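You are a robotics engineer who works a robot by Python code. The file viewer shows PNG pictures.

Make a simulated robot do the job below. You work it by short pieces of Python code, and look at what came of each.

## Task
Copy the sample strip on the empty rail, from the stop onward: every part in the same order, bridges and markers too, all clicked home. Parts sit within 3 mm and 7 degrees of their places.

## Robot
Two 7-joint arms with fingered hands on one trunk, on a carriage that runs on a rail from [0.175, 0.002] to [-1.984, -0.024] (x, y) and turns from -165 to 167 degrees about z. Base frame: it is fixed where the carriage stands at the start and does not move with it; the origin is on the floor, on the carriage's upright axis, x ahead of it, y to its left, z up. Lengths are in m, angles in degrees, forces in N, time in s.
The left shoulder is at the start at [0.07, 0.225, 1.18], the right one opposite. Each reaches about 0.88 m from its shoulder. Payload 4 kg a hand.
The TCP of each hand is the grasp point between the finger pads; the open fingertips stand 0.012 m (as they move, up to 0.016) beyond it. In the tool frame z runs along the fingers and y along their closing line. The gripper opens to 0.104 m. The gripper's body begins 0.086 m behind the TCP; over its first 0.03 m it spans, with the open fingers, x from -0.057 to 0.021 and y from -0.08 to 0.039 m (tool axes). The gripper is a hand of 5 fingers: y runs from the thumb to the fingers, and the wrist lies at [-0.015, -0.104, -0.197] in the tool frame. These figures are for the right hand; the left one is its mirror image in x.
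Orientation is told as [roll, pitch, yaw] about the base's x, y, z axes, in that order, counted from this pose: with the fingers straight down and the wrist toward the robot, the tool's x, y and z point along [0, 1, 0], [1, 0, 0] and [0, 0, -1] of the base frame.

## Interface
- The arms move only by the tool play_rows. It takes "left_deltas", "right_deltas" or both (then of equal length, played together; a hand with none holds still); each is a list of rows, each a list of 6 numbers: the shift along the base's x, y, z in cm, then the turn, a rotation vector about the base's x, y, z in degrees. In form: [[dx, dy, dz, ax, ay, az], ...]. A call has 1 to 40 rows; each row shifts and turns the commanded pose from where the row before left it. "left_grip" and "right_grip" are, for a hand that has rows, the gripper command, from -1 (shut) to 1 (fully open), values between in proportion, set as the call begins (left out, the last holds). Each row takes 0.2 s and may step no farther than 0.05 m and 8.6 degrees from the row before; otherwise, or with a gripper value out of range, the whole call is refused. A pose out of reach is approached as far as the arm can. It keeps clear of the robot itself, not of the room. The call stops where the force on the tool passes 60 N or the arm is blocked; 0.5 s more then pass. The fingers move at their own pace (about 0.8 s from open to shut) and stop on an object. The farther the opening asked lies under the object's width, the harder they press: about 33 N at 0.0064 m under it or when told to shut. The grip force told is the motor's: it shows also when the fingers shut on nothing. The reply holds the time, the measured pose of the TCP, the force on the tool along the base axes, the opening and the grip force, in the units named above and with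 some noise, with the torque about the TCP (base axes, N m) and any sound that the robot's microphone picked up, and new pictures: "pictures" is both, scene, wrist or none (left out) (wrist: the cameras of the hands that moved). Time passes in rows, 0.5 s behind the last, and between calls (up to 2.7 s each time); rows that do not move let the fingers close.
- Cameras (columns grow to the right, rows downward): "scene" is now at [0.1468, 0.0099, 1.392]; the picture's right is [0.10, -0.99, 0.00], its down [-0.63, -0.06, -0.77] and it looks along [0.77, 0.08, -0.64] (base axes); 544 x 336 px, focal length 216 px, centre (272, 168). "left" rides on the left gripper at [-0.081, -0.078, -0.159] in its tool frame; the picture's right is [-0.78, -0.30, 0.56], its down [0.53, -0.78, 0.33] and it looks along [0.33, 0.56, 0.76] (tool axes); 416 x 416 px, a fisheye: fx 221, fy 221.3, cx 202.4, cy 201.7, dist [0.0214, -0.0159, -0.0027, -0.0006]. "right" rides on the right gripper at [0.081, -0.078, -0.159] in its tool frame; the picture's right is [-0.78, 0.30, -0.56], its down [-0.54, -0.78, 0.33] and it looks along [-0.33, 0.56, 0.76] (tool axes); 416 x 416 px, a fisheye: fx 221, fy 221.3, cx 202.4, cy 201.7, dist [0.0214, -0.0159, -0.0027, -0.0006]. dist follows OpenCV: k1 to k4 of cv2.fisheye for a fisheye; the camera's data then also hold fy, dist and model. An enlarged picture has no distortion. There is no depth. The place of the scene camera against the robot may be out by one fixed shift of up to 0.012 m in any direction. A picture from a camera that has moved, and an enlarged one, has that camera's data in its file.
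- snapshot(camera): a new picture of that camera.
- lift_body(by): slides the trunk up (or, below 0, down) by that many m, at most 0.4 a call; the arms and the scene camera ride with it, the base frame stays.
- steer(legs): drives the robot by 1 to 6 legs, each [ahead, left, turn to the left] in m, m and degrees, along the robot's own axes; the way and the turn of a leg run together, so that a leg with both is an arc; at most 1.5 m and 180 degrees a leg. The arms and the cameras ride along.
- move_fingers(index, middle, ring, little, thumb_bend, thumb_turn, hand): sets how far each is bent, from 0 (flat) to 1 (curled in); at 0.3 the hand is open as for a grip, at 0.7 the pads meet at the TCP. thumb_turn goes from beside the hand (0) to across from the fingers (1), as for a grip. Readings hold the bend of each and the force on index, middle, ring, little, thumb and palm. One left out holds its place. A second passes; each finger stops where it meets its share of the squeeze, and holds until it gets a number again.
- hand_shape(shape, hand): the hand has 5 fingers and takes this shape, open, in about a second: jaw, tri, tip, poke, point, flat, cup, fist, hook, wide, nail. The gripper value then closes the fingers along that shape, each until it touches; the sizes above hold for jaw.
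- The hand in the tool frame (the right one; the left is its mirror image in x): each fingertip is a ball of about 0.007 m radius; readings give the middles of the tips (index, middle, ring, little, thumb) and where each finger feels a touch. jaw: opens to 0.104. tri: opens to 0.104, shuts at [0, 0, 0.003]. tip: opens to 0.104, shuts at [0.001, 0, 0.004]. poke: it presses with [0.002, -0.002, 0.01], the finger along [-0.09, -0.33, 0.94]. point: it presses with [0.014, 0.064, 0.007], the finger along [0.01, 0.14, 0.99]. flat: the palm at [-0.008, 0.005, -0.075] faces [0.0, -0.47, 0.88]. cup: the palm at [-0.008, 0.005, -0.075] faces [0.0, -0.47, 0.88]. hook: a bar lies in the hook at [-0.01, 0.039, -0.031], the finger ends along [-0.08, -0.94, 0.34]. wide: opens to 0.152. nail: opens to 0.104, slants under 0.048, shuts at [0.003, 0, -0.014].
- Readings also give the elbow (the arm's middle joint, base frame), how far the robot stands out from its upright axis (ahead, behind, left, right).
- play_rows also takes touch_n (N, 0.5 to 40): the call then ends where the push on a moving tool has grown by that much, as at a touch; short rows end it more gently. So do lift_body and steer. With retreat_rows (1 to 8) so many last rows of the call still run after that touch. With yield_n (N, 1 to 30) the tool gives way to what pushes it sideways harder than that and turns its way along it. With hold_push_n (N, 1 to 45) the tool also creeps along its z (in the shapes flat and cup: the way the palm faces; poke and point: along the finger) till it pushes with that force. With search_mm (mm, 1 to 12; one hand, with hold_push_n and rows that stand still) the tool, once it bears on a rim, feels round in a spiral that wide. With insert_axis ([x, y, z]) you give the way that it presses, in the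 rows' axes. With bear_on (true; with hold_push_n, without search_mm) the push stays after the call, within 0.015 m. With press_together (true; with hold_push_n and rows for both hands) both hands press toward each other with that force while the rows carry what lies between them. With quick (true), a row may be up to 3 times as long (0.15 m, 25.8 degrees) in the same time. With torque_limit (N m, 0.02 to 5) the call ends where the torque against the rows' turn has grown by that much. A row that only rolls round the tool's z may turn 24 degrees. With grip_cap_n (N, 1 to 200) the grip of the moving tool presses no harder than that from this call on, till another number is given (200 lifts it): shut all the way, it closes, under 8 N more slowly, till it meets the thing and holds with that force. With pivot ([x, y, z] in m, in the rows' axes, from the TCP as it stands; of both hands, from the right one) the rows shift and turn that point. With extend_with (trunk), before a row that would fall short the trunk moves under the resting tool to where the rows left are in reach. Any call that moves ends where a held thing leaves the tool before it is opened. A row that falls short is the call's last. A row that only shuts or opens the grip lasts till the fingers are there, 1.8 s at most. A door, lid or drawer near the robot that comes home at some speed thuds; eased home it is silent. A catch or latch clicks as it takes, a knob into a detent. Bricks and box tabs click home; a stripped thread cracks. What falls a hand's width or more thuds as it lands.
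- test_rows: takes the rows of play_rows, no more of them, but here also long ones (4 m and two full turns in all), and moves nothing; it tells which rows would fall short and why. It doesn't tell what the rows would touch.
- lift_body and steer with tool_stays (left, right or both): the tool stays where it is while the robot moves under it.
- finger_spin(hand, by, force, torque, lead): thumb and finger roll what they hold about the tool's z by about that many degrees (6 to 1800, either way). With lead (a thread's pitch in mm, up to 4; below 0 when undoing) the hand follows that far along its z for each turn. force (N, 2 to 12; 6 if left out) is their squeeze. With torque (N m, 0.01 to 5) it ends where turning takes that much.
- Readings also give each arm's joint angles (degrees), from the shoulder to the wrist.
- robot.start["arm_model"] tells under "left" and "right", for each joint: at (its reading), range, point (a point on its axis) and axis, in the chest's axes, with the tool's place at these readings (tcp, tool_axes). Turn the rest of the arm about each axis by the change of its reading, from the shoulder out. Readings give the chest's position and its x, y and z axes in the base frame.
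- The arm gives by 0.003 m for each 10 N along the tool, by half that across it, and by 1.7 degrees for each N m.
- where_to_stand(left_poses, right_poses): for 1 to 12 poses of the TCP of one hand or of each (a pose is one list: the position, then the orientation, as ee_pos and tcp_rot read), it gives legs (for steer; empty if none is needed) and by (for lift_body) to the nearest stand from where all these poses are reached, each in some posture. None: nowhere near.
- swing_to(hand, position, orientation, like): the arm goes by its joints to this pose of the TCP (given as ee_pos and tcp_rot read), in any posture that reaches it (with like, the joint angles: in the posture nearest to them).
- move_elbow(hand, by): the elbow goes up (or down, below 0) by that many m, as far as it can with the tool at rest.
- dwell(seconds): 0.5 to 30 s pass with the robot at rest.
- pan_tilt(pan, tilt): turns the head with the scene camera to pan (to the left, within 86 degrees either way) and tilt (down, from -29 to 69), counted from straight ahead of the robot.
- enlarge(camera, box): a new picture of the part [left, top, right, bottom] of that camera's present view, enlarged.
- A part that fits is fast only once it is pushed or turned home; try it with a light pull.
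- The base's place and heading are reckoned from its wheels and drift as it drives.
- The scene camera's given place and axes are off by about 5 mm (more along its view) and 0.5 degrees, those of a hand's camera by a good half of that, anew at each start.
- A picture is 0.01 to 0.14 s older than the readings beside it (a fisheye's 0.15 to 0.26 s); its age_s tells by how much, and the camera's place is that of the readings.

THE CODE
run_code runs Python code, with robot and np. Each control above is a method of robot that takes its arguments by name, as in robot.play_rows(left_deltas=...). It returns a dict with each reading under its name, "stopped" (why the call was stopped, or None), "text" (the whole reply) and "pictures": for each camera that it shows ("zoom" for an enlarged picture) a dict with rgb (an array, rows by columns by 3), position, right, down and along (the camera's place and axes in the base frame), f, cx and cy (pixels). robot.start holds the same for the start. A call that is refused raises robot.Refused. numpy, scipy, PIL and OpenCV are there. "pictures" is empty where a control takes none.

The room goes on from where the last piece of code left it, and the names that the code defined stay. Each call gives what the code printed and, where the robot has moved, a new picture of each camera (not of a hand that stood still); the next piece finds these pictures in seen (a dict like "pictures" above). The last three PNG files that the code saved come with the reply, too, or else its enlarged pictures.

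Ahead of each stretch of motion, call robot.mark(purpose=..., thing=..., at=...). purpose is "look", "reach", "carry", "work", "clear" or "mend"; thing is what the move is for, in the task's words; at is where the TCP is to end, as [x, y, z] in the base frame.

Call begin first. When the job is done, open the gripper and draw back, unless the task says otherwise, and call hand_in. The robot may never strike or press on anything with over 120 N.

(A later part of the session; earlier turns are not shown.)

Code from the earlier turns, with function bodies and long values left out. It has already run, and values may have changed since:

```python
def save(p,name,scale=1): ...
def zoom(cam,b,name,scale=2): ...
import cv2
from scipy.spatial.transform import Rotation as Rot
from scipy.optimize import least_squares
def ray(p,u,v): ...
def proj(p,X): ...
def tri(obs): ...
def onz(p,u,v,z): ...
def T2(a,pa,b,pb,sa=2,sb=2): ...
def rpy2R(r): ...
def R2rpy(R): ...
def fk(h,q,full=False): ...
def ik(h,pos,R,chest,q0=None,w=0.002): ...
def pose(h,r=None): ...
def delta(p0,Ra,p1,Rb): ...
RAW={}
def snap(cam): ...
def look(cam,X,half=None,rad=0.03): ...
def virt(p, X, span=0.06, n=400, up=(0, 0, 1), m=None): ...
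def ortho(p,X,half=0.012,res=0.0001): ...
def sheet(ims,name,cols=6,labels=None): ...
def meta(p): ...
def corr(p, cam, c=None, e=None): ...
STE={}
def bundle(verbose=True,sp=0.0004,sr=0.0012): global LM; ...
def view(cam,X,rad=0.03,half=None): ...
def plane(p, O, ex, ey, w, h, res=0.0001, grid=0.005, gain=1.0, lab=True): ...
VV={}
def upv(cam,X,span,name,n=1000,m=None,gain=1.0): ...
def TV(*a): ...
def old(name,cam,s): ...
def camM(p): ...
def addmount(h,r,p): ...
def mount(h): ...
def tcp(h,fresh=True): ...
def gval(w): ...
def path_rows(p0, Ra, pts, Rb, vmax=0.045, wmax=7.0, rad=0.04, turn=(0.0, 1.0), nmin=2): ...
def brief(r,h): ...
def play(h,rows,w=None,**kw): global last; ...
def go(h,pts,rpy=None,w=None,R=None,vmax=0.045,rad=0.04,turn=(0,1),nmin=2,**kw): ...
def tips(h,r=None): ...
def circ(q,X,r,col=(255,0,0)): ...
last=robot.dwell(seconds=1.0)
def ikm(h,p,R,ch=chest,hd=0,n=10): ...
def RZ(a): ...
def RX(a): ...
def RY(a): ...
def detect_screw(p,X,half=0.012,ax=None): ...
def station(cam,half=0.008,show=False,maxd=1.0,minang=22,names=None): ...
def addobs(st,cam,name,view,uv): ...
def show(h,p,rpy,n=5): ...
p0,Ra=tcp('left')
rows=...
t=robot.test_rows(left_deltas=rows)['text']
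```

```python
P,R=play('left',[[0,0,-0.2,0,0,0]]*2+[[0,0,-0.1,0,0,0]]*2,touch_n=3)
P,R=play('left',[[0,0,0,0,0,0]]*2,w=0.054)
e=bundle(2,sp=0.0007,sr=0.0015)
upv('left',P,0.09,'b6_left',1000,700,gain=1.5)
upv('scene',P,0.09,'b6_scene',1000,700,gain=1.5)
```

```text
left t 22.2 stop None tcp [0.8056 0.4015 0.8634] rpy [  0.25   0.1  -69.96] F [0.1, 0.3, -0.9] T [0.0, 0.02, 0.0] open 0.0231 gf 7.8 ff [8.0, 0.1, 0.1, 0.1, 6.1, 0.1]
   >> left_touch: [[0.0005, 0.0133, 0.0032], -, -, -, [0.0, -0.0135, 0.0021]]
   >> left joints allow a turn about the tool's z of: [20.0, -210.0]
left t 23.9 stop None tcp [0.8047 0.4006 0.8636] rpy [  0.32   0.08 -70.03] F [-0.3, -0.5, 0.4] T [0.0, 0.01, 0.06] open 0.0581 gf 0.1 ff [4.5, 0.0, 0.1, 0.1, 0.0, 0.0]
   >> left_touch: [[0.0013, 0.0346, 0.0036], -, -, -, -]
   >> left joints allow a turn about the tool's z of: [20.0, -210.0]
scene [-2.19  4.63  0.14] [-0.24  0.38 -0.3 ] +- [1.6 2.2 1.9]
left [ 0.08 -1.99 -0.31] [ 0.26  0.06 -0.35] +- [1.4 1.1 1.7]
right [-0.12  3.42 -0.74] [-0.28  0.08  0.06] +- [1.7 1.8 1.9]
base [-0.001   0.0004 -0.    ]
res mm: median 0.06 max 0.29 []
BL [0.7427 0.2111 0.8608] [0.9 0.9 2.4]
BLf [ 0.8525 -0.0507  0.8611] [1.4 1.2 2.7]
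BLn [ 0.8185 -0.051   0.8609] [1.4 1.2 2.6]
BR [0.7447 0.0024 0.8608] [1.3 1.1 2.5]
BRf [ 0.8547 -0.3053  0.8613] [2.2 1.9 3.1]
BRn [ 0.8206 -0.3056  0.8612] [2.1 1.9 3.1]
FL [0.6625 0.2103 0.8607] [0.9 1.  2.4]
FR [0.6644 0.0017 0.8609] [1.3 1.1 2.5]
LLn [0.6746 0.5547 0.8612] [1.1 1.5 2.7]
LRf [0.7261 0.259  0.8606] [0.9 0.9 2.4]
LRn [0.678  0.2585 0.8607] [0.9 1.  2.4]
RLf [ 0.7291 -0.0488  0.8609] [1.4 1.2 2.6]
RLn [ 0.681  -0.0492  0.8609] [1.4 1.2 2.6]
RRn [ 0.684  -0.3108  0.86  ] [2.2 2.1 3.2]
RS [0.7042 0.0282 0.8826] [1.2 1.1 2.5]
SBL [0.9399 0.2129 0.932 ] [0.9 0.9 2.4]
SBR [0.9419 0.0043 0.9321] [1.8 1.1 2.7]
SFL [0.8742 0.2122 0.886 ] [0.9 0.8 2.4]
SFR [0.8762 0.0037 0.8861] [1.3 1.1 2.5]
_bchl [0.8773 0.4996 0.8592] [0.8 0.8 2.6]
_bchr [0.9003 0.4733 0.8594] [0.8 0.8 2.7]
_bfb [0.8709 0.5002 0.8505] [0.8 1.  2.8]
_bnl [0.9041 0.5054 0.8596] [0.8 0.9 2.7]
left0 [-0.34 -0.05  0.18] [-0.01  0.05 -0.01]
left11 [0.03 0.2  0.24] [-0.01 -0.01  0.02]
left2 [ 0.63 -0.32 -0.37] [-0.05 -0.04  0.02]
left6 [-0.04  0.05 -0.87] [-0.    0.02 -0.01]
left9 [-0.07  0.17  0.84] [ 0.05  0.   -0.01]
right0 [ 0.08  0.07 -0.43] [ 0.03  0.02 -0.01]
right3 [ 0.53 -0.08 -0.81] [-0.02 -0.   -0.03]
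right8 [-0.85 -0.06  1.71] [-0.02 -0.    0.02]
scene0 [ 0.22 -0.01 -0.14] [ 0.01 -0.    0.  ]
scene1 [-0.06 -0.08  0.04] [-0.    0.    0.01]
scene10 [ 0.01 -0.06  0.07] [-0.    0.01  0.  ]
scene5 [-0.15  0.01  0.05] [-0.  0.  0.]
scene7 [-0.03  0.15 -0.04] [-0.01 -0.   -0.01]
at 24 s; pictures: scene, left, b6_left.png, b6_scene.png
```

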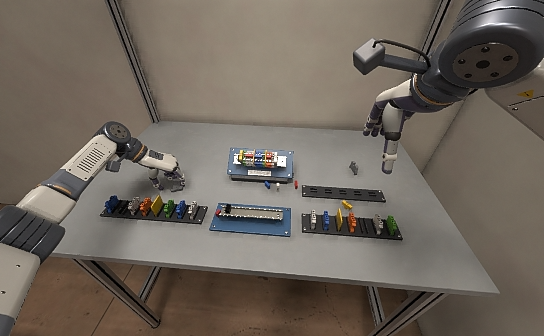

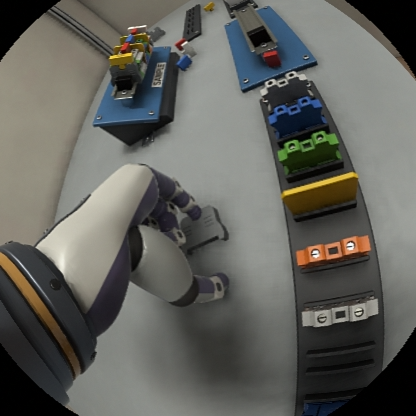

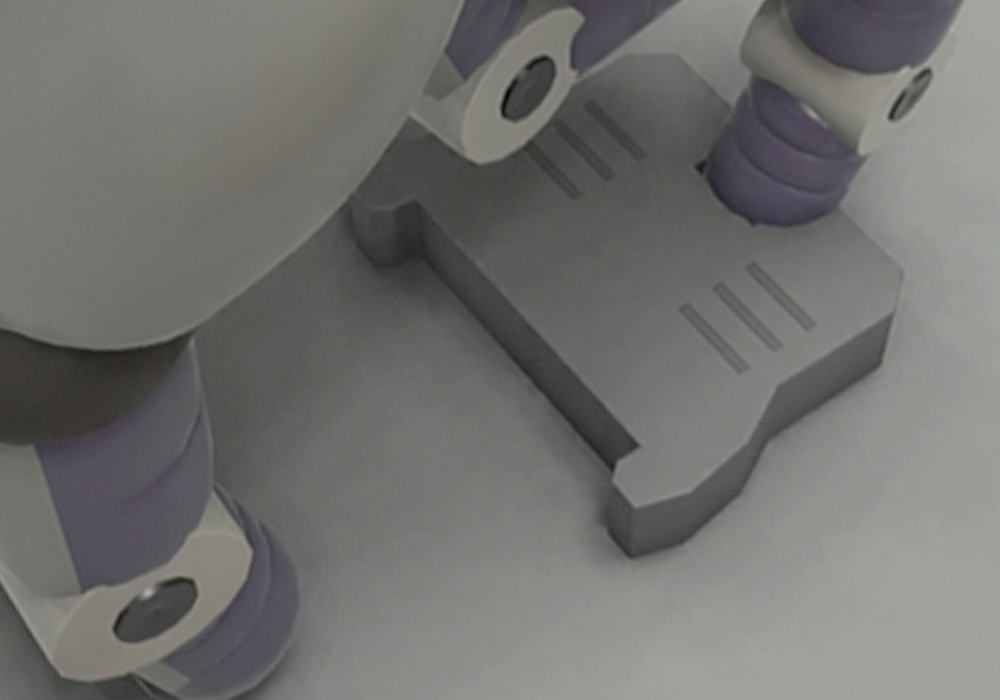

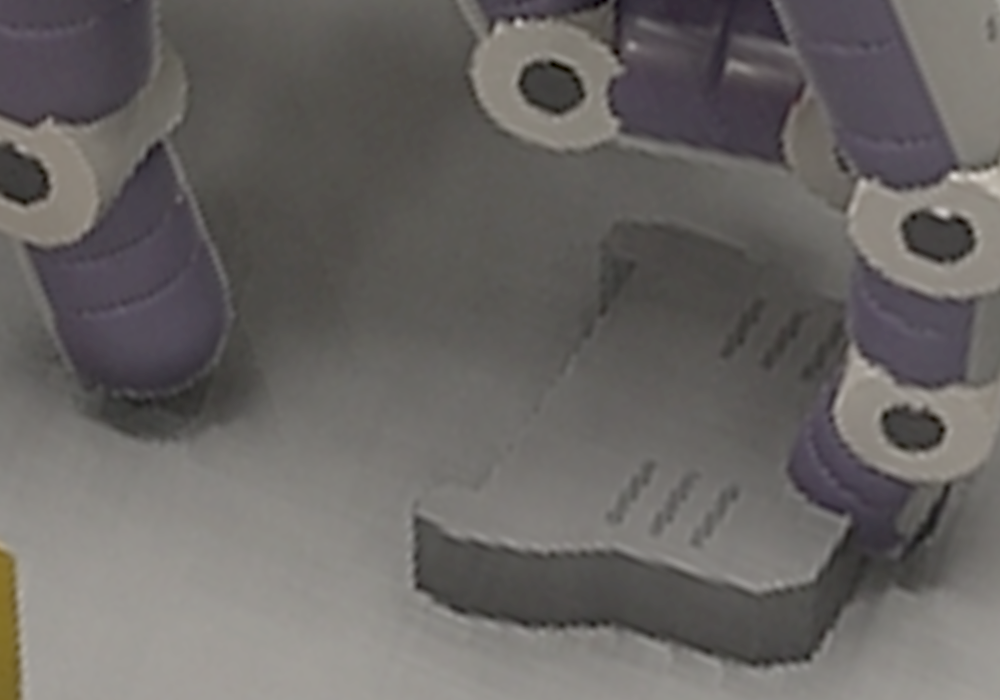

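```python
def hand_poses(C,phi,tau):
    RL=RZ(phi)@RX(-tau)@rpy2R([0,0,-90]);RR=np.c_[-RL[:,2],RL[:,0],-RL[:,1]]
    return np.array(C)-RL@[0,0.0065,0.008],RL,np.array(C)-RR@[0,0,0.0035],RR
chest=np.array(last['chest position'])
for C in [[0.79,0.22,0.97],[0.74,0.16,1.0]]:
  for phi in [0,25]:
    for tau in [45,60]:
        pl,RL,pr,RR=hand_poses(C,phi,tau)
        a=ikm('left',pl,RL,ch=chest,n=3);b=ikm('right',pr,RR,ch=chest,n=3)
        print(C,phi,tau,np.round(R2rpy(RL)),np.round(R2rpy(RR)),'| L',a[0],round(-a[1]),a[2],'| R',b[0],round(-b[1]),b[2],'wristL',pl+RL@[0.015,-0.104,-0.197])
```

```text
[0.79, 0.22, 0.97] 0 45 [ -0. -45. -90.] [45.  0.  0.] | L 0.0 24 [ 59.  37. -43.  46. 136. -91. -90.] | R 0.0 27 [  80.    5.  -90.   78. -137.   42.  -73.] wristL [0.805  0.4431 1.0368]
[0.79, 0.22, 0.97] 0 60 [ -0. -60. -90.] [30.  0.  0.] | L 0.0 16 [ 56.  31. -37.  34. 144. -99. -96.] | R 0.0 21 [  79.   -2.  -83.   72. -135.   59.  -89.] wristL [0.805  0.4528 0.9768]
[0.79, 0.22, 0.97] 25 45 [ -0. -45. -65.] [45.  0. 25.] | L 0.0 50 [ 32.  39. -13.  80. 114. -65. -68.] | R 0.0 26 [  80.    3.  -87.   61.  -84.   33. -140.] wristL [0.7093 0.4285 1.0368]
[0.79, 0.22, 0.97] 25 60 [ -0. -60. -65.] [30.  0. 25.] | L 0.0 38 [ 28.  33.  -7.  74. 126. -67. -81.] | R 0.0 23 [  87.   -0.  -92.   62.  -96.   40. -130.] wristL [0.7052 0.4373 0.9768]
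[0.74, 0.16, 1.0] 0 45 [ -0. -45. -90.] [45.  0.  0.] | L 0.0 31 [ 44.  35. -23.  74. 123. -84. -72.] | R 0.0 25 [  84.   17.  -90.   98. -139.   48.  -66.] wristL [0.755  0.3831 1.0668]
[0.74, 0.16, 1.0] 0 60 [ -0. -60. -90.] [30.  0.  0.] | L 0.0 29 [ 39.  31. -18.  68. 133. -86. -80.] | R 0.0 34 [  95.   11.  -98.   94. -127.   56.  -72.] wristL [0.755  0.3928 1.0068]
[0.74, 0.16, 1.0] 25 45 [ -0. -45. -65.] [45.  0. 25.] | L 0.0 45 [ 26.  40. -13.  99. 108. -57. -54.] | R 0.0 41 [  84.   18.  -90.   85.  -93.   32. -123.] wristL [0.6593 0.3685 1.0668]
[0.74, 0.16, 1.0] 25 60 [ -0. -60. -65.] [30.  0. 25.] | L 0.0 46 [ 19.  31.  -4.  95. 118. -58. -70.] | R 0.0 37 [  92.   14.  -94.   85. -102.   42. -116.] wristL [0.6552 0.3773 1.0068]
at 24 s; pictures: none, as the robot has not moved
```

```python
robot.mark(purpose='mend',thing='first end bracket, handed to the right hand',at=[0.75,0.23,0.99])
P,R=play('left',[[0,0,0,0,0,0]]*3,w=0.0,grip_cap_n=3)
print(last['left_fingertips'])
last=robot.hand_shape(shape='tip',hand='right');brief(last,'right');brief(last,'left');print(last['right_fingertips'])
upv('left',P,0.09,'b6_left',1000,700,gain=1.5)
```

```text
left t 27.6 stop None tcp [0.8046 0.4007 0.8636] rpy [  0.31   0.09 -70.02] F [0.8, 0.7, -0.1] T [0.04, -0.01, 0.0] open 0.0246 gf 2.9 ff [5.4, 0.0, 0.0, 0.0, 1.9, 0.0]
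   >> left_touch: [[0.0, 0.0192, 0.0028], -, -, -, [-0.001, -0.0097, 0.0022]]
   >> left joints allow a turn about the tool's z of: [20.0, -210.0]
[[-0.0006, 0.0207, 0.004], [0.0087, -0.0039, -0.0527], [0.0251, -0.0056, -0.0616], [0.037, -0.0074, -0.0662], [-0.0017, -0.0155, 0.0017]]
right t 28.5 stop None tcp [ 0.6657 -0.1507  1.1539] rpy [-0.04 -0.01 -0.22] F [0.4, -0.5, 0.4] T [0.0, 0.01, -0.01] open 0.0978 gf 0.1 ff [0.0, 0.1, 0.0, 0.0, 0.0, 0.0]
   >> left_touch: [[-0.0004, 0.0185, 0.0026], -, -, -, [-0.0009, -0.009, 0.0026]]
left t 28.5 stop None tcp [0.8045 0.4006 0.8637] rpy [  0.31   0.09 -70.01] F [-0.1, 0.0, 0.4] T [0.01, -0.01, 0.01] open 0.0249 gf 2.7 ff [5.4, 0.0, 0.0, 0.0, 1.9, 0.1]
   >> left_touch: [[-0.0004, 0.0185, 0.0026], -, -, -, [-0.0009, -0.009, 0.0026]]
[[0.0001, 0.0577, 0.0026], [-0.0095, -0.0035, -0.0423], [-0.0257, -0.0075, -0.0498], [-0.0366, -0.0091, -0.056], [0.0001, -0.0592, 0.0022]]
at 29 s; pictures: scene, right, left, b6_left.png
```

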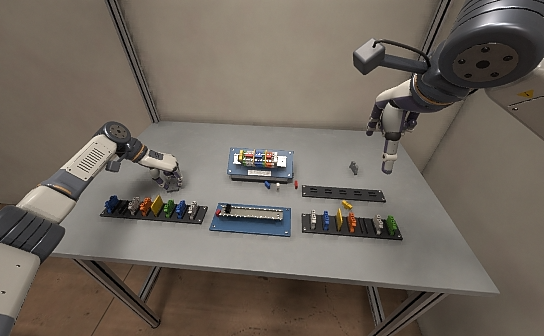

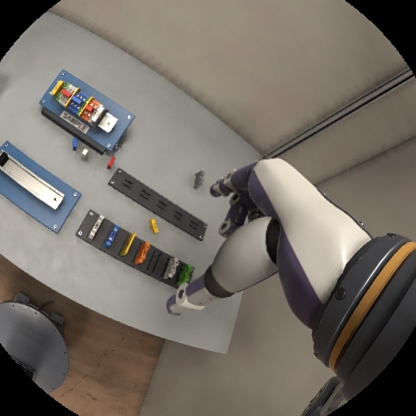

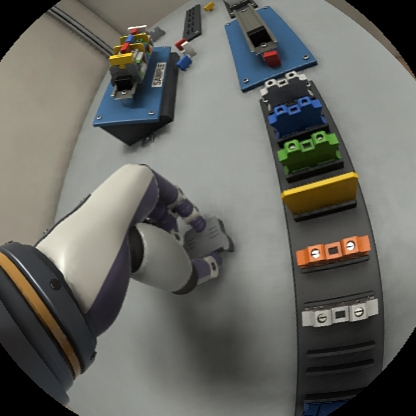

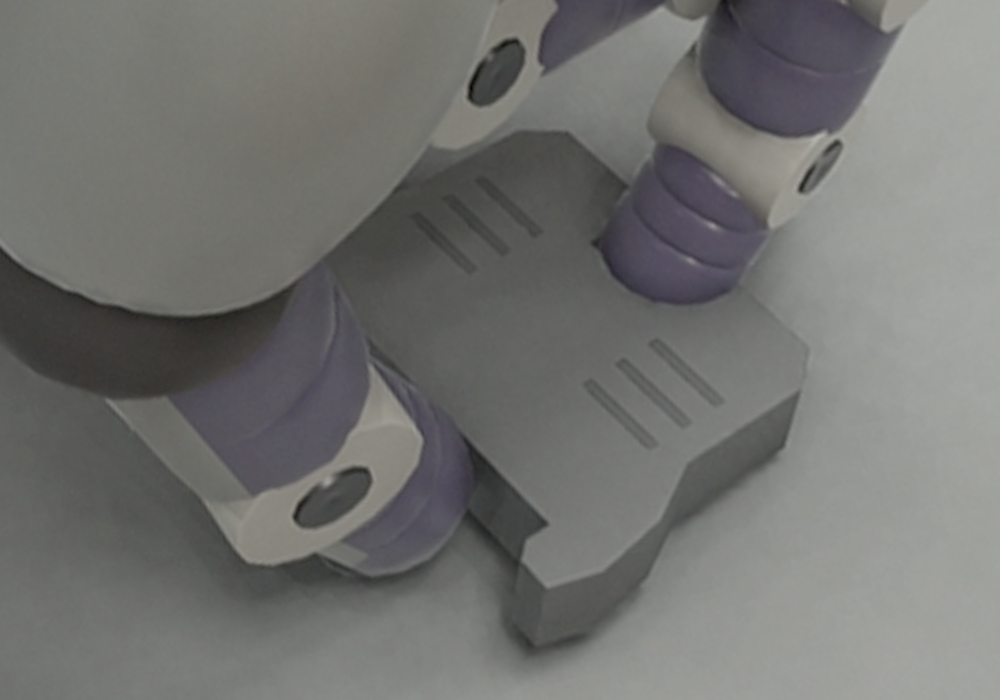

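```python
def go2(L,Rr,**kw):
    # L, Rr: dict(pts,R,w,vmax,rad,turn)
    global last
    rows={};n=2
    for it in range(2):
        for h,d in (('left',L),('right',Rr)):
            p0,Ra=tcp(h,it==0);rows[h]=path_rows(p0,Ra,d['pts'],d['R'],vmax=d.get('vmax',0.03),rad=d.get('rad',0.04),turn=d.get('turn',(0,1)),nmin=n)
        n=max(len(v) for v in rows.values())
    t=robot.test_rows(left_deltas=rows['left'],right_deltas=rows['right'])['text']
    if not t.startswith('every'): print('NOT PLAYED',t);return
    a=dict(left_deltas=rows['left'],right_deltas=rows['right'])
    if L.get('w') is not None: a['left_grip']=gval(L['w'])
    if Rr.get('w') is not None: a['right_grip']=gval(Rr['w'])
    last=robot.play_rows(**a,**kw);print(n,'rows');brief(last,'left');brief(last,'right')
C=np.array([0.75,0.22,0.99]);pl,RL,pr,RR=hand_poses(C,25,50)
pre=pr-RR[:,2]*0.05
print(pl,pre)
go2(dict(pts=[[0.803,0.398,0.91],pl],R=RL,vmax=0.025,turn=(0.12,1)),dict(pts=[pre-RR[:,2]*0.06,pre],R=RR,w=0.058,vmax=0.03,turn=(0,0.9)))
print(last['left_fingertips'],last['right_fingertips'],last['left_joint angles'],last['right_joint angles'])
sl=station('left');sr=station('right');ss=station('scene');print(sl,sr,ss)
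for cam in ['scene','left','right']: upv(cam,C,0.11,'h_'+cam,1000,800,gain=1.4)
```

```text
[0.7456 0.2293 0.9902] [0.7645 0.1888 1.031 ]
16 rows
left t 34.3 stop None tcp [0.7469 0.2296 0.9878] rpy [  0.05 -50.23 -64.91] F [0.3, -0.5, -0.4] T [-0.01, -0.01, 0.01] open 0.0223 gf 3.3 ff [5.7, 0.1, 0.1, 0.0, 2.4, 0.1]
   >> left_touch: [[0.0001, 0.0186, 0.0025], -, -, -, [-0.0011, -0.0089, 0.0043]]
   >> left joints allow a turn about the tool's z of: [130.0, -40.0]
   >> right joints allow a turn about the tool's z of: [90.0, -20.0]
right t 34.3 stop None tcp [0.7642 0.1875 1.0314] rpy [39.82  0.16 24.87] F [-0.4, 0.3, -0.2] T [0.0, 0.0, -0.03] open 0.0575 gf 0.1 ff [0.0, 0.0, 0.0, 0.0, 0.0, 0.0]
   >> left_touch: [[0.0001, 0.0186, 0.0025], -, -, -, [-0.0011, -0.0089, 0.0043]]
   >> left joints allow a turn about the tool's z of: [130.0, -40.0]
   >> right joints allow a turn about the tool's z of: [90.0, -20.0]
[[-0.0003, 0.0215, 0.0039], [0.0087, -0.0039, -0.0527], [0.0251, -0.0056, -0.0616], [0.037, -0.0074, -0.0662], [0.0, -0.0158, 0.0028]] [[-0.0001, 0.036, 0.0037], [-0.0087, -0.0046, -0.0469], [-0.0246, -0.0072, -0.0543], [-0.0365, -0.0082, -0.0616], [0.0003, -0.0363, 0.0033]] [25.0, 48.6, -16.1, 89.9, 129.8, -55.7, -72.9] [73.8, 6.4, -65.6, 75.4, -108.9, 54.6, -129.5]
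('left12', 11) ('right13', 5) ('scene14', 15)
at 34 s; pictures: scene, right, left, h_scene.png, h_left.png, h_right.png
```

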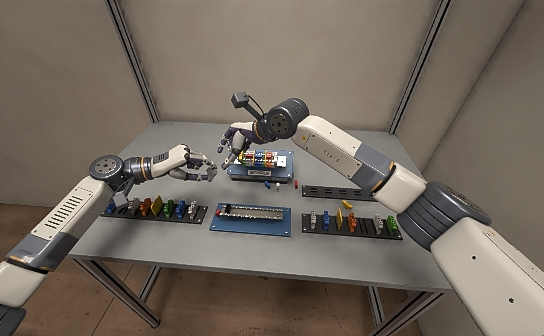

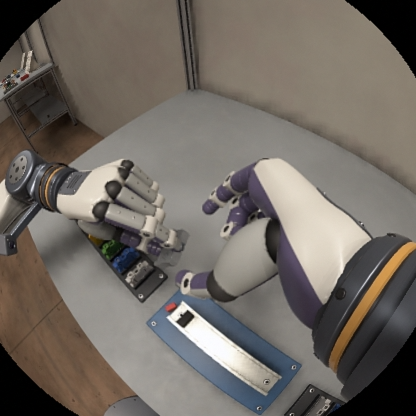

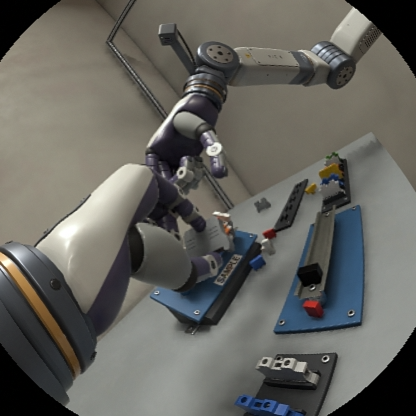

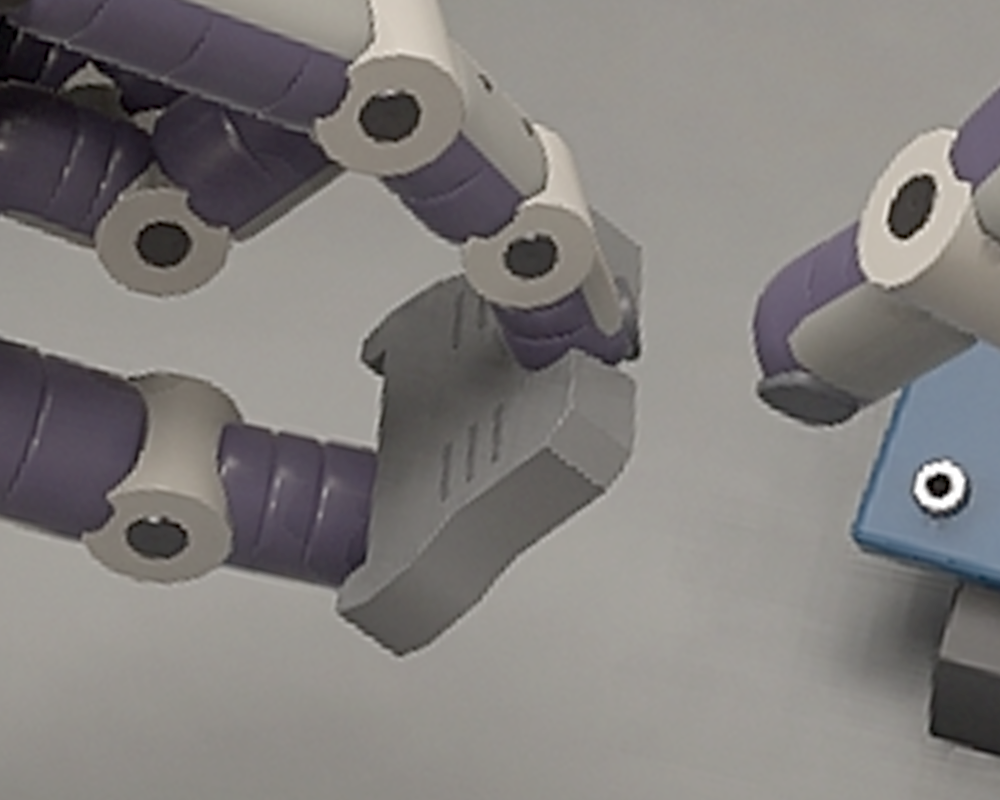

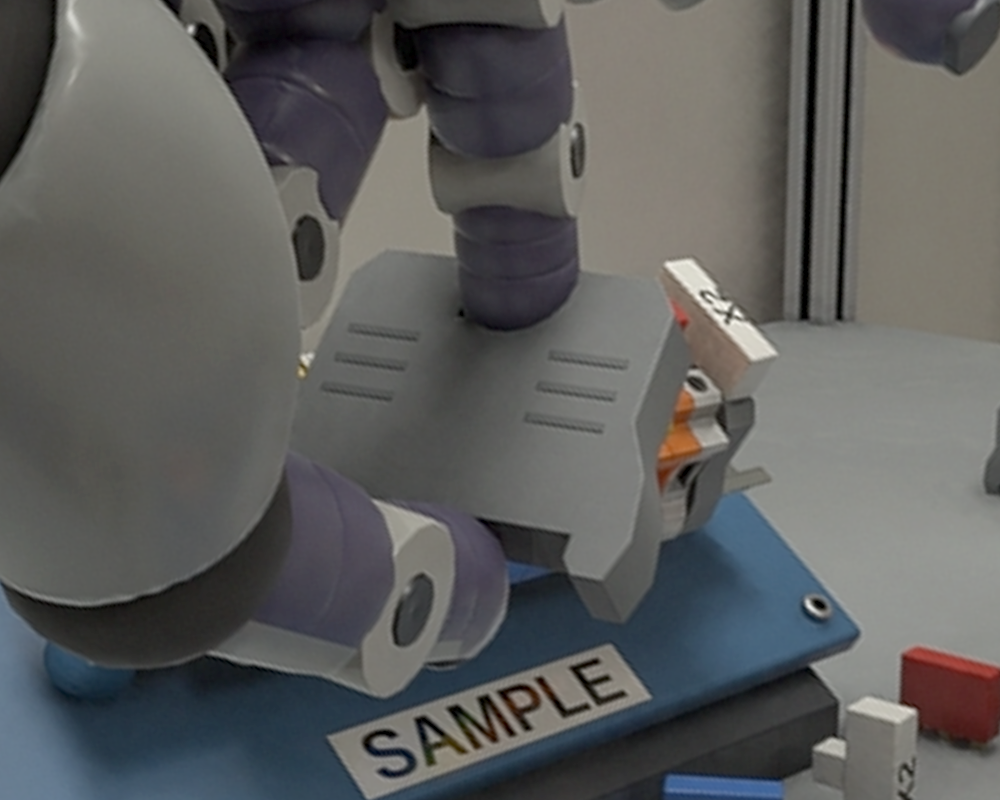

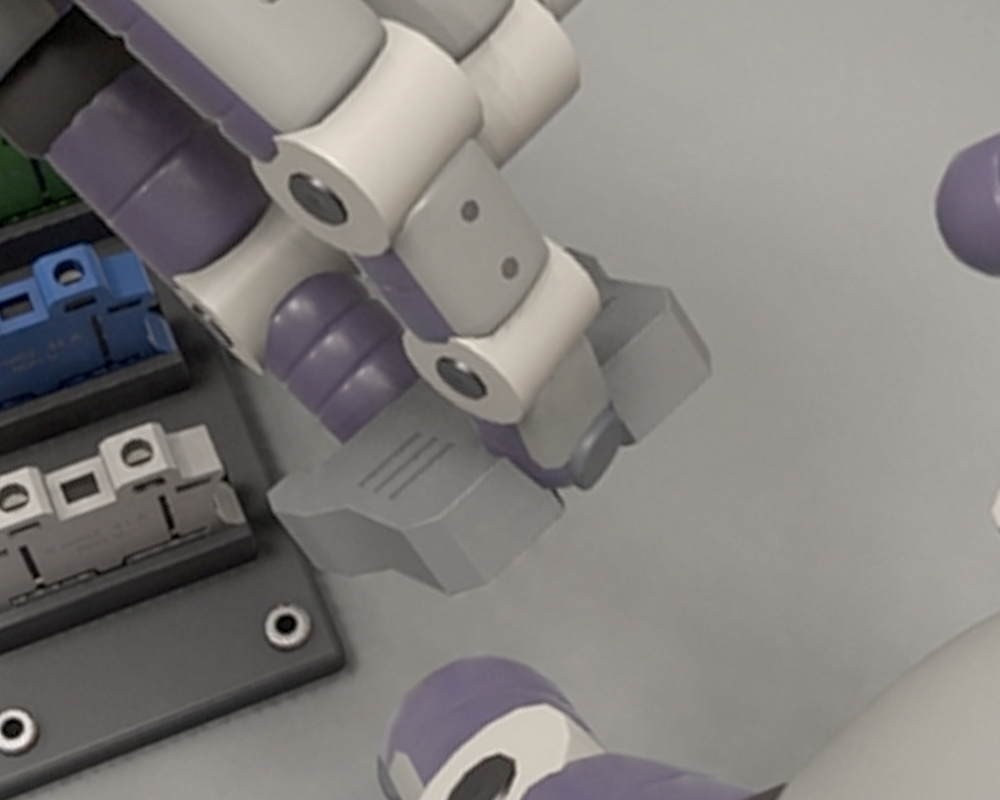

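```python
e=bundle(2,sp=0.0007,sr=0.0015)
def recal(name,cam,st=None):
    # give a rendered view the latest calibration (and the station's own correction)
    q=VV[name];raw=VV[name+'_raw'];M0=camM(raw)
    c=corr(RAW[cam],cam,e=STE.get(st));M1=camM(c);D=M1@M0.T
    for p in (q,raw):
        p['position']=c['position']
        for k in ['right','down','along']: p[k]=D@p[k]
recal('h_scene','scene',ss[0]);recal('h_left','left',sl[0]);recal('h_right','right',sr[0])
H={}
for n,a in dict(cbL=('h_scene',(548,448),'h_left',(673,318),'h_right',(401,530)),ctL=('h_scene',(573,402),'h_left',(657,279),'h_right',(441,515)),cbR=('h_scene',(604,492),'h_right',(448,593)),ctR=('h_scene',(630,450),'h_right',(483,585)),
   footL=('h_scene',(337,607),'h_left',(603,580)),footR=('h_scene',(402,656),'h_left',(624,623)),farT=('h_left',(386,250),'h_right',(668,291)),
   g_lo_out=('h_scene',(444,498),'h_left',(603,429),'h_right',(361,484)),g_hi_in=('h_scene',(499,407),'h_left',(550,355),'h_right',(452,445))).items():
    H[n]=TV(*a);print(n,H[n])
```

```text
scene [-2.74  3.84  2.03] [-0.33  0.43 -0.52] +- [1.2 1.5 1.1]
left [ 0.29 -2.02  1.31] [ 0.2   0.26 -0.49] +- [0.9 0.7 0.7]
right [-0.46  1.05 -0.35] [-0.41  0.14 -0.2 ] +- [1.  1.2 1. ]
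base [-0.0004  0.0003  0.    ]
res mm: median 0.06 max 0.41 []
BL [0.7432 0.2104 0.8595] [0.7 0.7 1.2]
BLf [ 0.8535 -0.0509  0.8605] [1.  1.  1.5]
BLn [ 0.8196 -0.0513  0.8604] [1.  1.  1.5]
BR [0.7457 0.002  0.8604] [0.9 0.9 1.4]
BRf [ 0.8564 -0.3054  0.8615] [1.5 1.6 2. ]
BRn [ 0.8223 -0.3059  0.8615] [1.4 1.6 2. ]
FL [0.6631 0.2095 0.8595] [0.7 0.7 1.2]
FR [0.6655 0.0011 0.8604] [0.9 0.9 1.4]
LLn [0.6745 0.5534 0.8588] [1.  1.2 1.6]
LRf [0.7266 0.2582 0.8593] [0.7 0.7 1.2]
LRn [0.6785 0.2577 0.8592] [0.7 0.7 1.2]
RLf [ 0.7302 -0.0492  0.8605] [0.9 1.  1.5]
RLn [ 0.6822 -0.0498  0.8605] [0.9 1.  1.4]
RRn [ 0.6859 -0.3114  0.8602] [1.6 1.8 2.2]
RS [0.7053 0.0277 0.8818] [0.8 0.8 1.3]
SBL [0.9403 0.2128 0.9305] [0.8 0.8 1.2]
SBR [0.9427 0.0045 0.9314] [1.5 1.  1.7]
SFL [0.8746 0.2118 0.8846] [0.8 0.7 1.3]
SFR [0.8769 0.0036 0.8855] [0.9 0.9 1.4]
_bchl [0.8776 0.4993 0.8563] [0.7 0.8 1.5]
_bchr [0.9008 0.473  0.8566] [0.8 0.8 1.6]
_bfb [0.8712 0.4999 0.8477] [0.8 0.9 1.7]
_bnl [0.9045 0.5053 0.8567] [0.8 0.9 1.6]
left0 [-0.12  0.23  0.22] [-0.01  0.01  0.02]
left11 [ 0.    0.32 -0.07] [-0.14 -0.16  0.  ]
left12 [-0.49  0.5   0.56] [ 0.33  0.14 -0.09]
left2 [ 1.13  0.06 -0.57] [-0.03 -0.09  0.06]
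left6 [-0.01 -0.04 -1.13] [ 0.    0.02 -0.04]
left9 [-0.16 -0.4   0.45] [ 0.01  0.01 -0.01]
right0 [ 0.07 -0.18 -0.54] [ 0.01  0.   -0.02]
right13 [-0.46  0.07  1.04] [0.01 0.04 0.05]
right3 [ 0.88 -0.25 -1.27] [-0.04 -0.02 -0.03]
right8 [-0.54 -0.31  1.27] [-0.03 -0.02  0.02]
scene0 [ 0.04 -0.04 -0.02] [ 0.    0.   -0.01]
scene1 [-0.   -0.02 -0.  ] [-0.   -0.    0.01]
scene10 [ 0.04 -0.07  0.04] [-0.  0.  0.]
scene14 [ 0.03 -0.06 -0.04] [0.   0.   0.01]
scene5 [-0.1   0.08  0.03] [-0.01  0.    0.  ]
scene7 [-0.02  0.12 -0.03] [-0.01 -0.   -0.01]
cbL (array([0.7345, 0.2073, 0.9984]), [0.6, 0.3, 0.6])
ctL (array([0.7384, 0.2059, 1.0021]), [0.4, 0.2, 0.4])
cbR (array([0.7368, 0.2013, 0.9927]), [0.3, 0.3])
ctR (array([0.74  , 0.1995, 0.9967]), [0.0, 0.0])
footL (array([0.7249, 0.2272, 0.9757]), [0.1, 0.1])
footR (array([0.728 , 0.2209, 0.9688]), [0.1, 0.1])
farT (array([0.7692, 0.2202, 1.0037]), [0.7, 0.7])
g_lo_out (array([0.7335, 0.2187, 0.9881]), [0.3, 0.2, 0.3])
g_hi_in (array([0.7435, 0.2168, 0.9941]), [0.3, 0.4, 0.2])
at 34 s; pictures: none, as the robot has not moved
```

```python
def fitpose(obs,X0,Rm0,prior=None):
    # obs: (view, (u,v), model point in mm)
    def f(x):
        R=Rot.from_rotvec(x[3:]).as_matrix()@Rm0;r=[]
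        for nm,uv,m in obs:
            q=VV[nm];X=X0+x[:3]+R@np.array(m)/1000;o,d=ray(q,*uv);r.append(np.cross(X-o,d)*1000/0.2)
        if prior is not None: r.append(x/np.array(prior))
        return np.concatenate(r)
    s=least_squares(f,np.zeros(6),x_scale=0.001,loss='soft_l1')
    print('fit rms mm',round(float(np.sqrt(np.mean(s.fun[:3*len(obs)]**2)*3)*0.2),2))
    return X0+s.x[:3],Rot.from_rotvec(s.x[3:]).as_matrix()@Rm0
def prof(half): return [(-u,w) for u,w in half[::-1]]+list(half)
MOD={'bracket':(prof([(4.6,27.6),(4.6,35.0),(5.1,35.5),(17,35.5),(19.9,32.5),(19.9,17.5),(22.6,12),(23.7,6),(22.6,0),(19.2,0),(17.7,1.5),(17.7,4)]),9.2),
 'block':(prof([(5,34.6),(5,37.5),(6,38.5),(14,38.5),(15,37.5),(15,33.7),(22,32),(22,30.5),(20,26),(19.3,20),(20.5,14),(23.5,8),(22.6,0),(19.2,0),(17.7,1.5),(17.7,4)]),8.7),
 'plate':(prof([(20.5,46),(23.7,42.3),(23.7,6),(22.6,0),(19.2,0),(17.7,1.5),(17.7,4)]),3.3)}
def draw(q,kind,X,R,col=(255,0,0),im=None):
    pr,t=MOD[kind];im=q['rgb'].copy() if im is None else im
    F=[proj(q,np.array([X+R@np.array([u,s*t/2,w])/1000 for u,w in pr])) for s in (1,-1)]
    for f in F: cv2.polylines(im,[np.round(f*8).astype(np.int32)],True,col,1,cv2.LINE_AA,3)
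    for a,b in zip(*F): cv2.line(im,tuple(np.round(a*8).astype(int)),tuple(np.round(b*8).astype(int)),col,1,cv2.LINE_AA,3)
    return im
T=4.6
ob=[('h_scene',(548,448),(-19.9,T,32.5)),('h_left',(673,318),(-19.9,T,32.5)),('h_right',(401,530),(-19.9,T,32.5)),('h_scene',(573,402),(-17,T,35.5)),('h_left',(657,279),(-17,T,35.5)),('h_right',(441,515),(-17,T,35.5)),
('h_scene',(604,492),(-19.9,-T,32.5)),('h_right',(448,593),(-19.9,-T,32.5)),('h_right',(483,585),(-17,-T,35.5)),('h_scene',(337,607),(-22.6,T,0)),('h_left',(603,580),(-22.6,T,0)),('h_scene',(402,656),(-22.6,-T,0)),('h_left',(624,623),(-22.6,-T,0)),('h_left',(386,250),(17,T,35.5)),('h_right',(668,291),(17,T,35.5)),('h_right',(712,355),(17,-T,35.5)),('h_left',(571,534),(-17.7,T,4))]
Rm0=np.c_[RR[:,1],RR[:,0],-RR[:,2]]
Xb,Rb=fitpose(ob,C-Rm0[:,2]*0.024,Rm0);print(Xb,np.degrees(Rot.from_matrix(Rm0.T@Rb).as_rotvec()))
sheet([draw(VV['h_'+c],'bracket',Xb,Rb)[180:700,200:800] for c in ['scene','left','right']],'ov.png',3)
```

```text
fit rms mm 0.72
[0.7469 0.2332 0.9739] [ 3.619  -3.8299  1.4197]
at 34 s; pictures: ov.png
```

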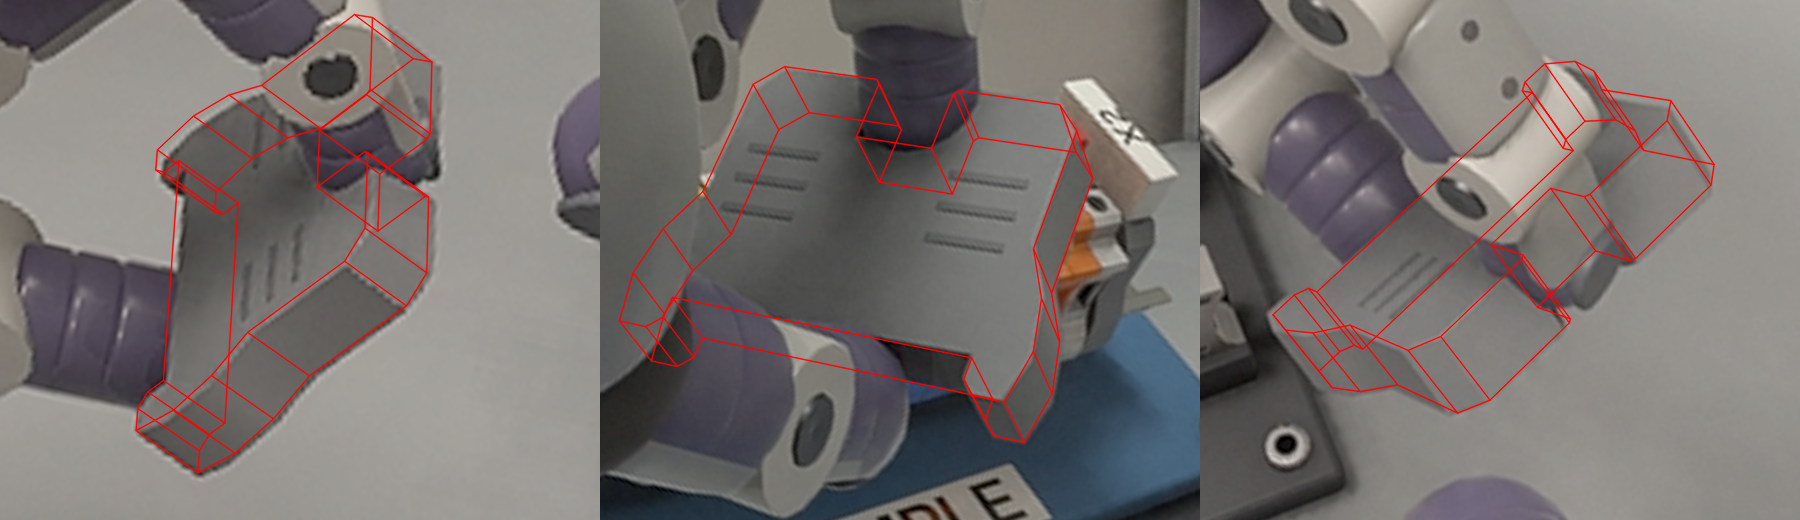

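```python
Rg=np.c_[Rb[:,1],Rb[:,0],-Rb[:,2]];Pg=Xb+Rb@[0,0,0.0272]-STE[sr[0]][:3]
robot.mark(purpose='mend',thing='first end bracket, handed to the right hand',at=list(map(float,Pg)))
P,R=go('right',[Pg-Rg[:,2]*0.022,Pg],R=Rg,vmax=0.012,turn=(0,0.6),touch_n=3)
print('err in tool mm',R.T@(Pg-P)*1000,np.degrees(Rot.from_matrix(R.T@Rg).as_rotvec()))
ims=[]
for cam in ['scene','left','right']:
    q=upv(cam,C,0.10,'h_'+cam,800,700,gain=1.4)
    for X in tips('right'): circ(q,X,0.0065,(0,255,0))
    ims.append(draw(q,'bracket',Xb,Rb))
sheet(ims,'ov.png',3)
```

```text
right t 36.8 stop None tcp [0.7545 0.2165 0.9939] rpy [43.74 -3.82 23.8 ] F [0.0, -0.9, -0.1] T [0.02, 0.0, -0.01] open 0.0575 gf 0.0 ff [0.0, 0.0, 0.1, 0.0, 0.0, 0.0]
   >> left_touch: [[-0.0002, 0.0194, 0.0031], -, -, -, [-0.0008, -0.0093, 0.0042]]
   >> right joints allow a turn about the tool's z of: [90.0, -20.0]
err in tool mm [-1.3977 -1.3167  0.492 ] [-0.1884 -0.0927  0.2241]
at 37 s; pictures: scene, right, h_scene.png, h_left.png, h_right.png
```

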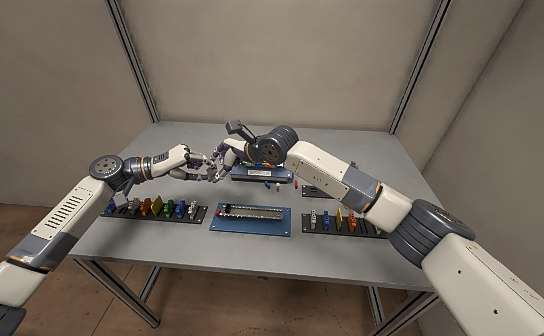

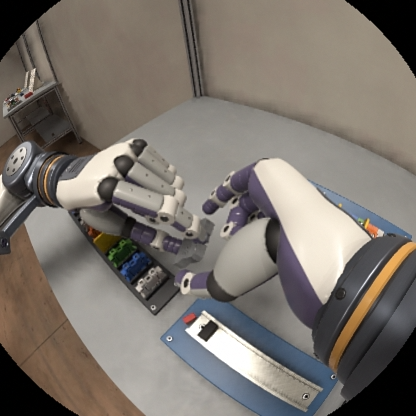

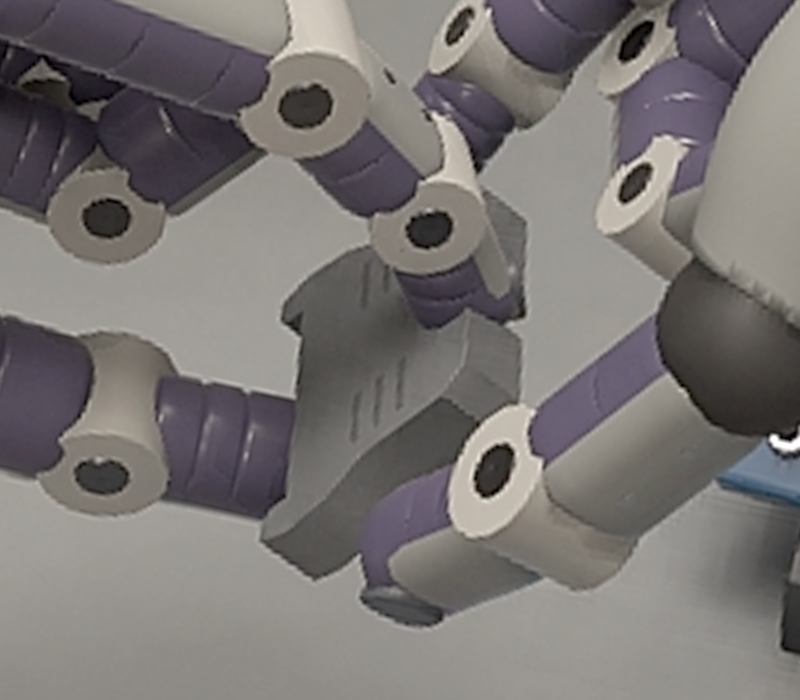

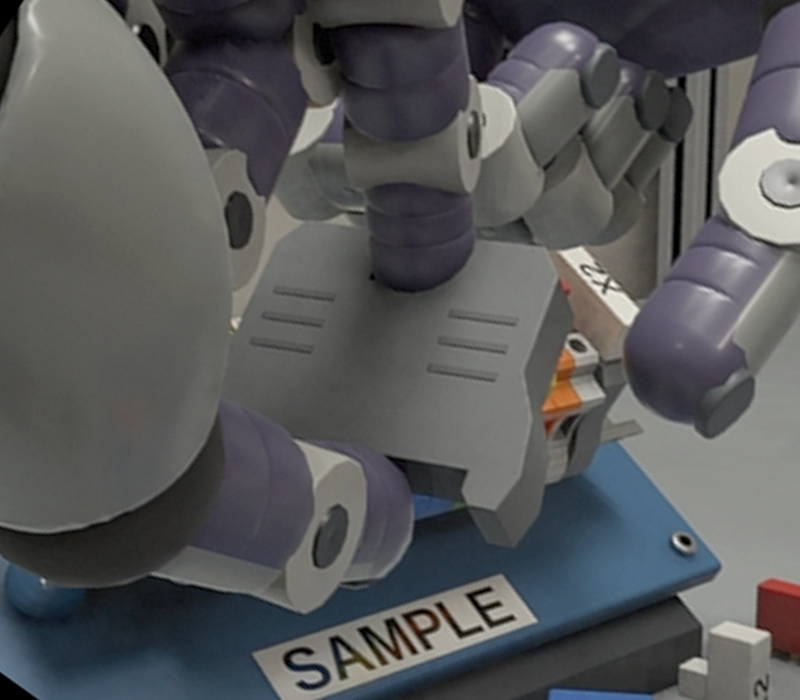

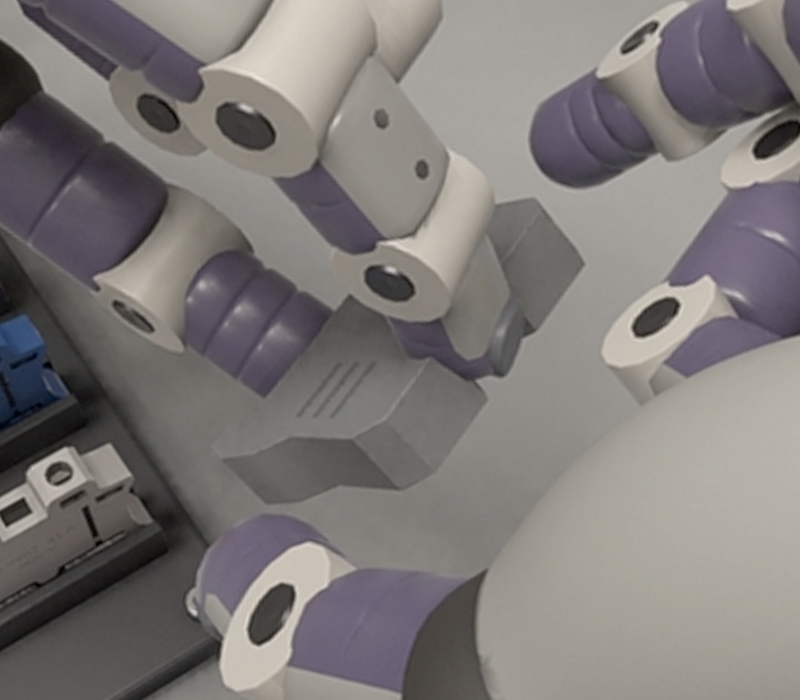

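View /workdir/runs/start0/ov.png

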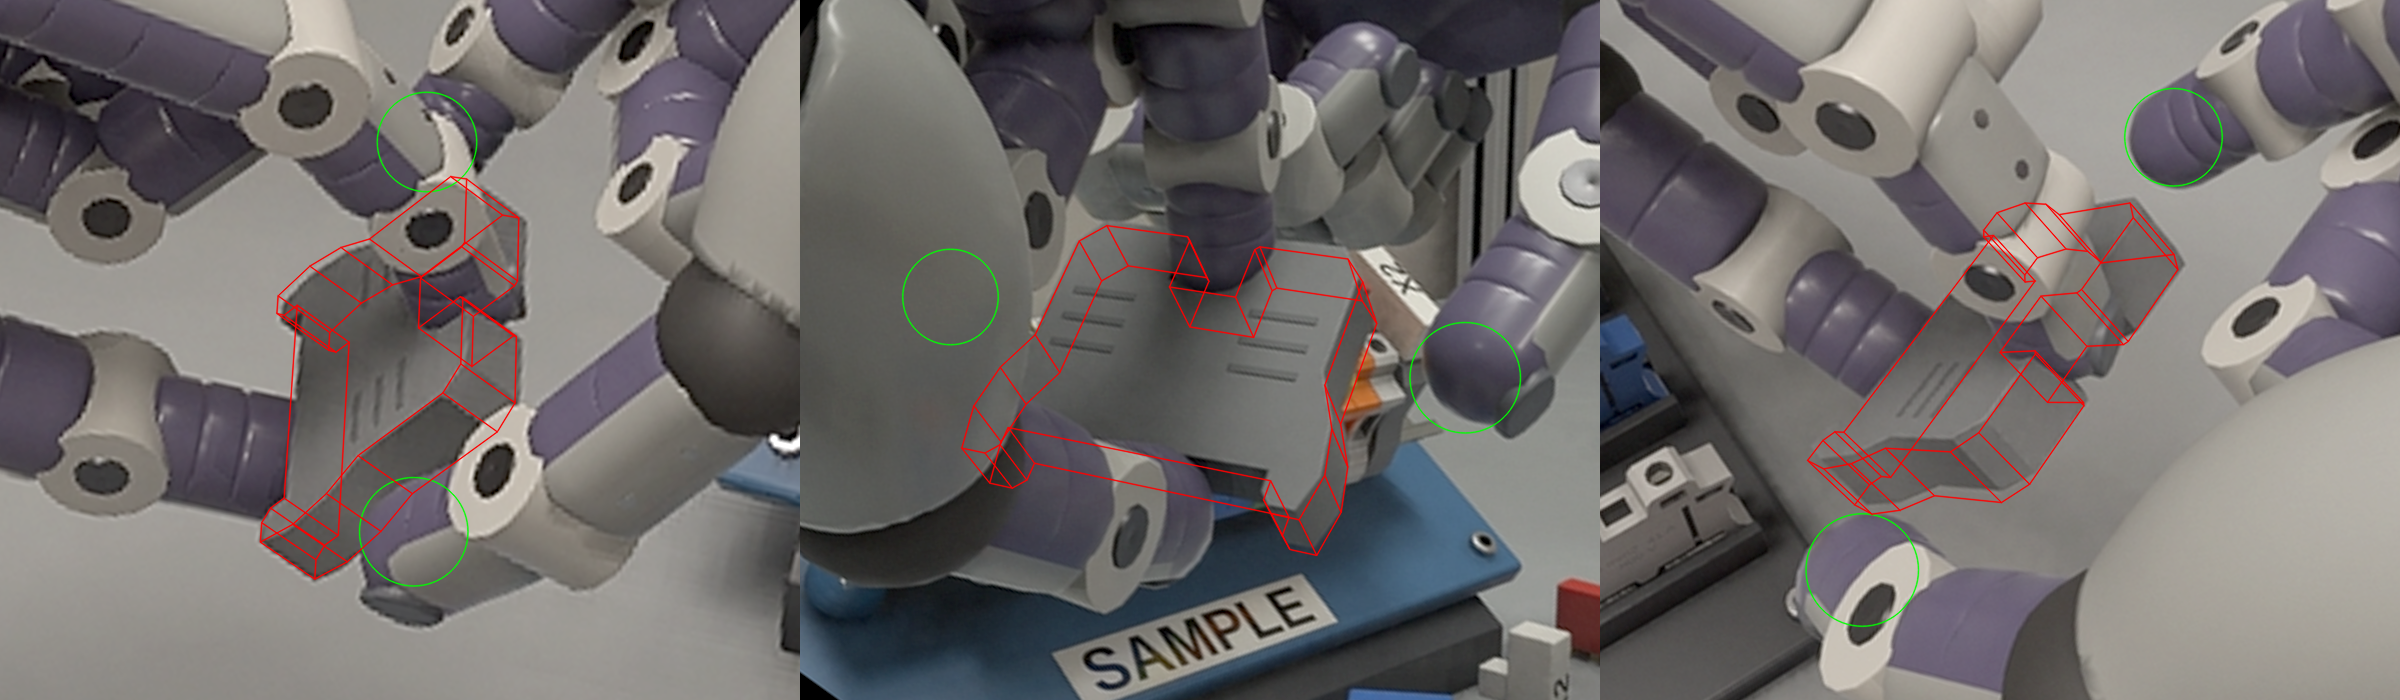

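```python
d=R@np.array([-1.3,-0.9,0.3])/10
P,R=play('right',[list(d)+[0,0,0]])
P,R=play('right',[[0]*6]*2,w=0.0,grip_cap_n=20)
print(last['right_fingertips'],last['right_touch']);brief(last,'left')
def upn(cam,X,span,name,n=800,m=700,gain=1.3):
    p=view(cam,X,rad=span*0.6);q=virt(p,X,span,n,m=m)
    if gain!=1: q['rgb']=(255*(q['rgb']/255.)**(1/gain)).astype(np.uint8)
    VV[name]=q;VV[name+'_raw']=p;return q
sheet([upn(c,C,0.09,'h_'+c,650,600)['rgb'] for c in ['scene','left','right']],'ov.png',3)
```

```text
right t 37.3 stop None tcp [0.7538 0.216  0.992 ] rpy [43.82 -3.74 23.75] F [0.0, -0.6, -0.4] T [0.05, -0.05, 0.01] open 0.0575 gf 0.1 ff [0.1, 0.1, 0.0, 0.0, 0.0, 0.0]
   >> left_touch: [[0.0005, 0.0193, 0.0028], -, -, -, [-0.0009, -0.0096, 0.0038]]
   >> right joints allow a turn about the tool's z of: [90.0, -20.0]
right t 39.4 stop None tcp [0.7537 0.2163 0.9921] rpy [43.81 -3.77 23.76] F [1.6, 1.1, 0.4] T [-0.02, -0.02, -0.03] open 0.0326 gf 19.8 ff [20.0, 0.0, 0.0, 0.0, 18.8, 0.1]
   >> left_touch: [[0.0009, 0.0194, 0.0043], -, -, -, [-0.0013, -0.0087, 0.0034]]
   >> right_touch: [[-0.0002, 0.0204, 0.0038], -, -, -, [-0.0001, -0.0199, 0.003]]
   >> right joints allow a turn about the tool's z of: [90.0, -20.0]
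[[0.0003, 0.024, 0.0043], [-0.0087, -0.0045, -0.0548], [-0.0255, -0.0075, -0.0619], [-0.0359, -0.0077, -0.0679], [-0.0002, -0.0248, 0.0028]] [[-0.0002, 0.0204, 0.0038], None, None, None, [-0.0001, -0.0199, 0.003]]
left t 39.4 stop None tcp [0.7465 0.2295 0.9879] rpy [  0.09 -50.23 -65.  ] F [-0.9, 0.1, 0.2] T [-0.02, -0.01, -0.03] open 0.0226 gf 3.1 ff [6.4, 0.0, 0.1, 0.0, 2.1, 0.1]
   >> left_touch: [[0.0009, 0.0194, 0.0043], -, -, -, [-0.0013, -0.0087, 0.0034]]
   >> right_touch: [[-0.0002, 0.0204, 0.0038], -, -, -, [-0.0001, -0.0199, 0.003]]
   >> right joints allow a turn about the tool's z of: [90.0, -20.0]
at 39 s; pictures: scene, right, ov.png
```

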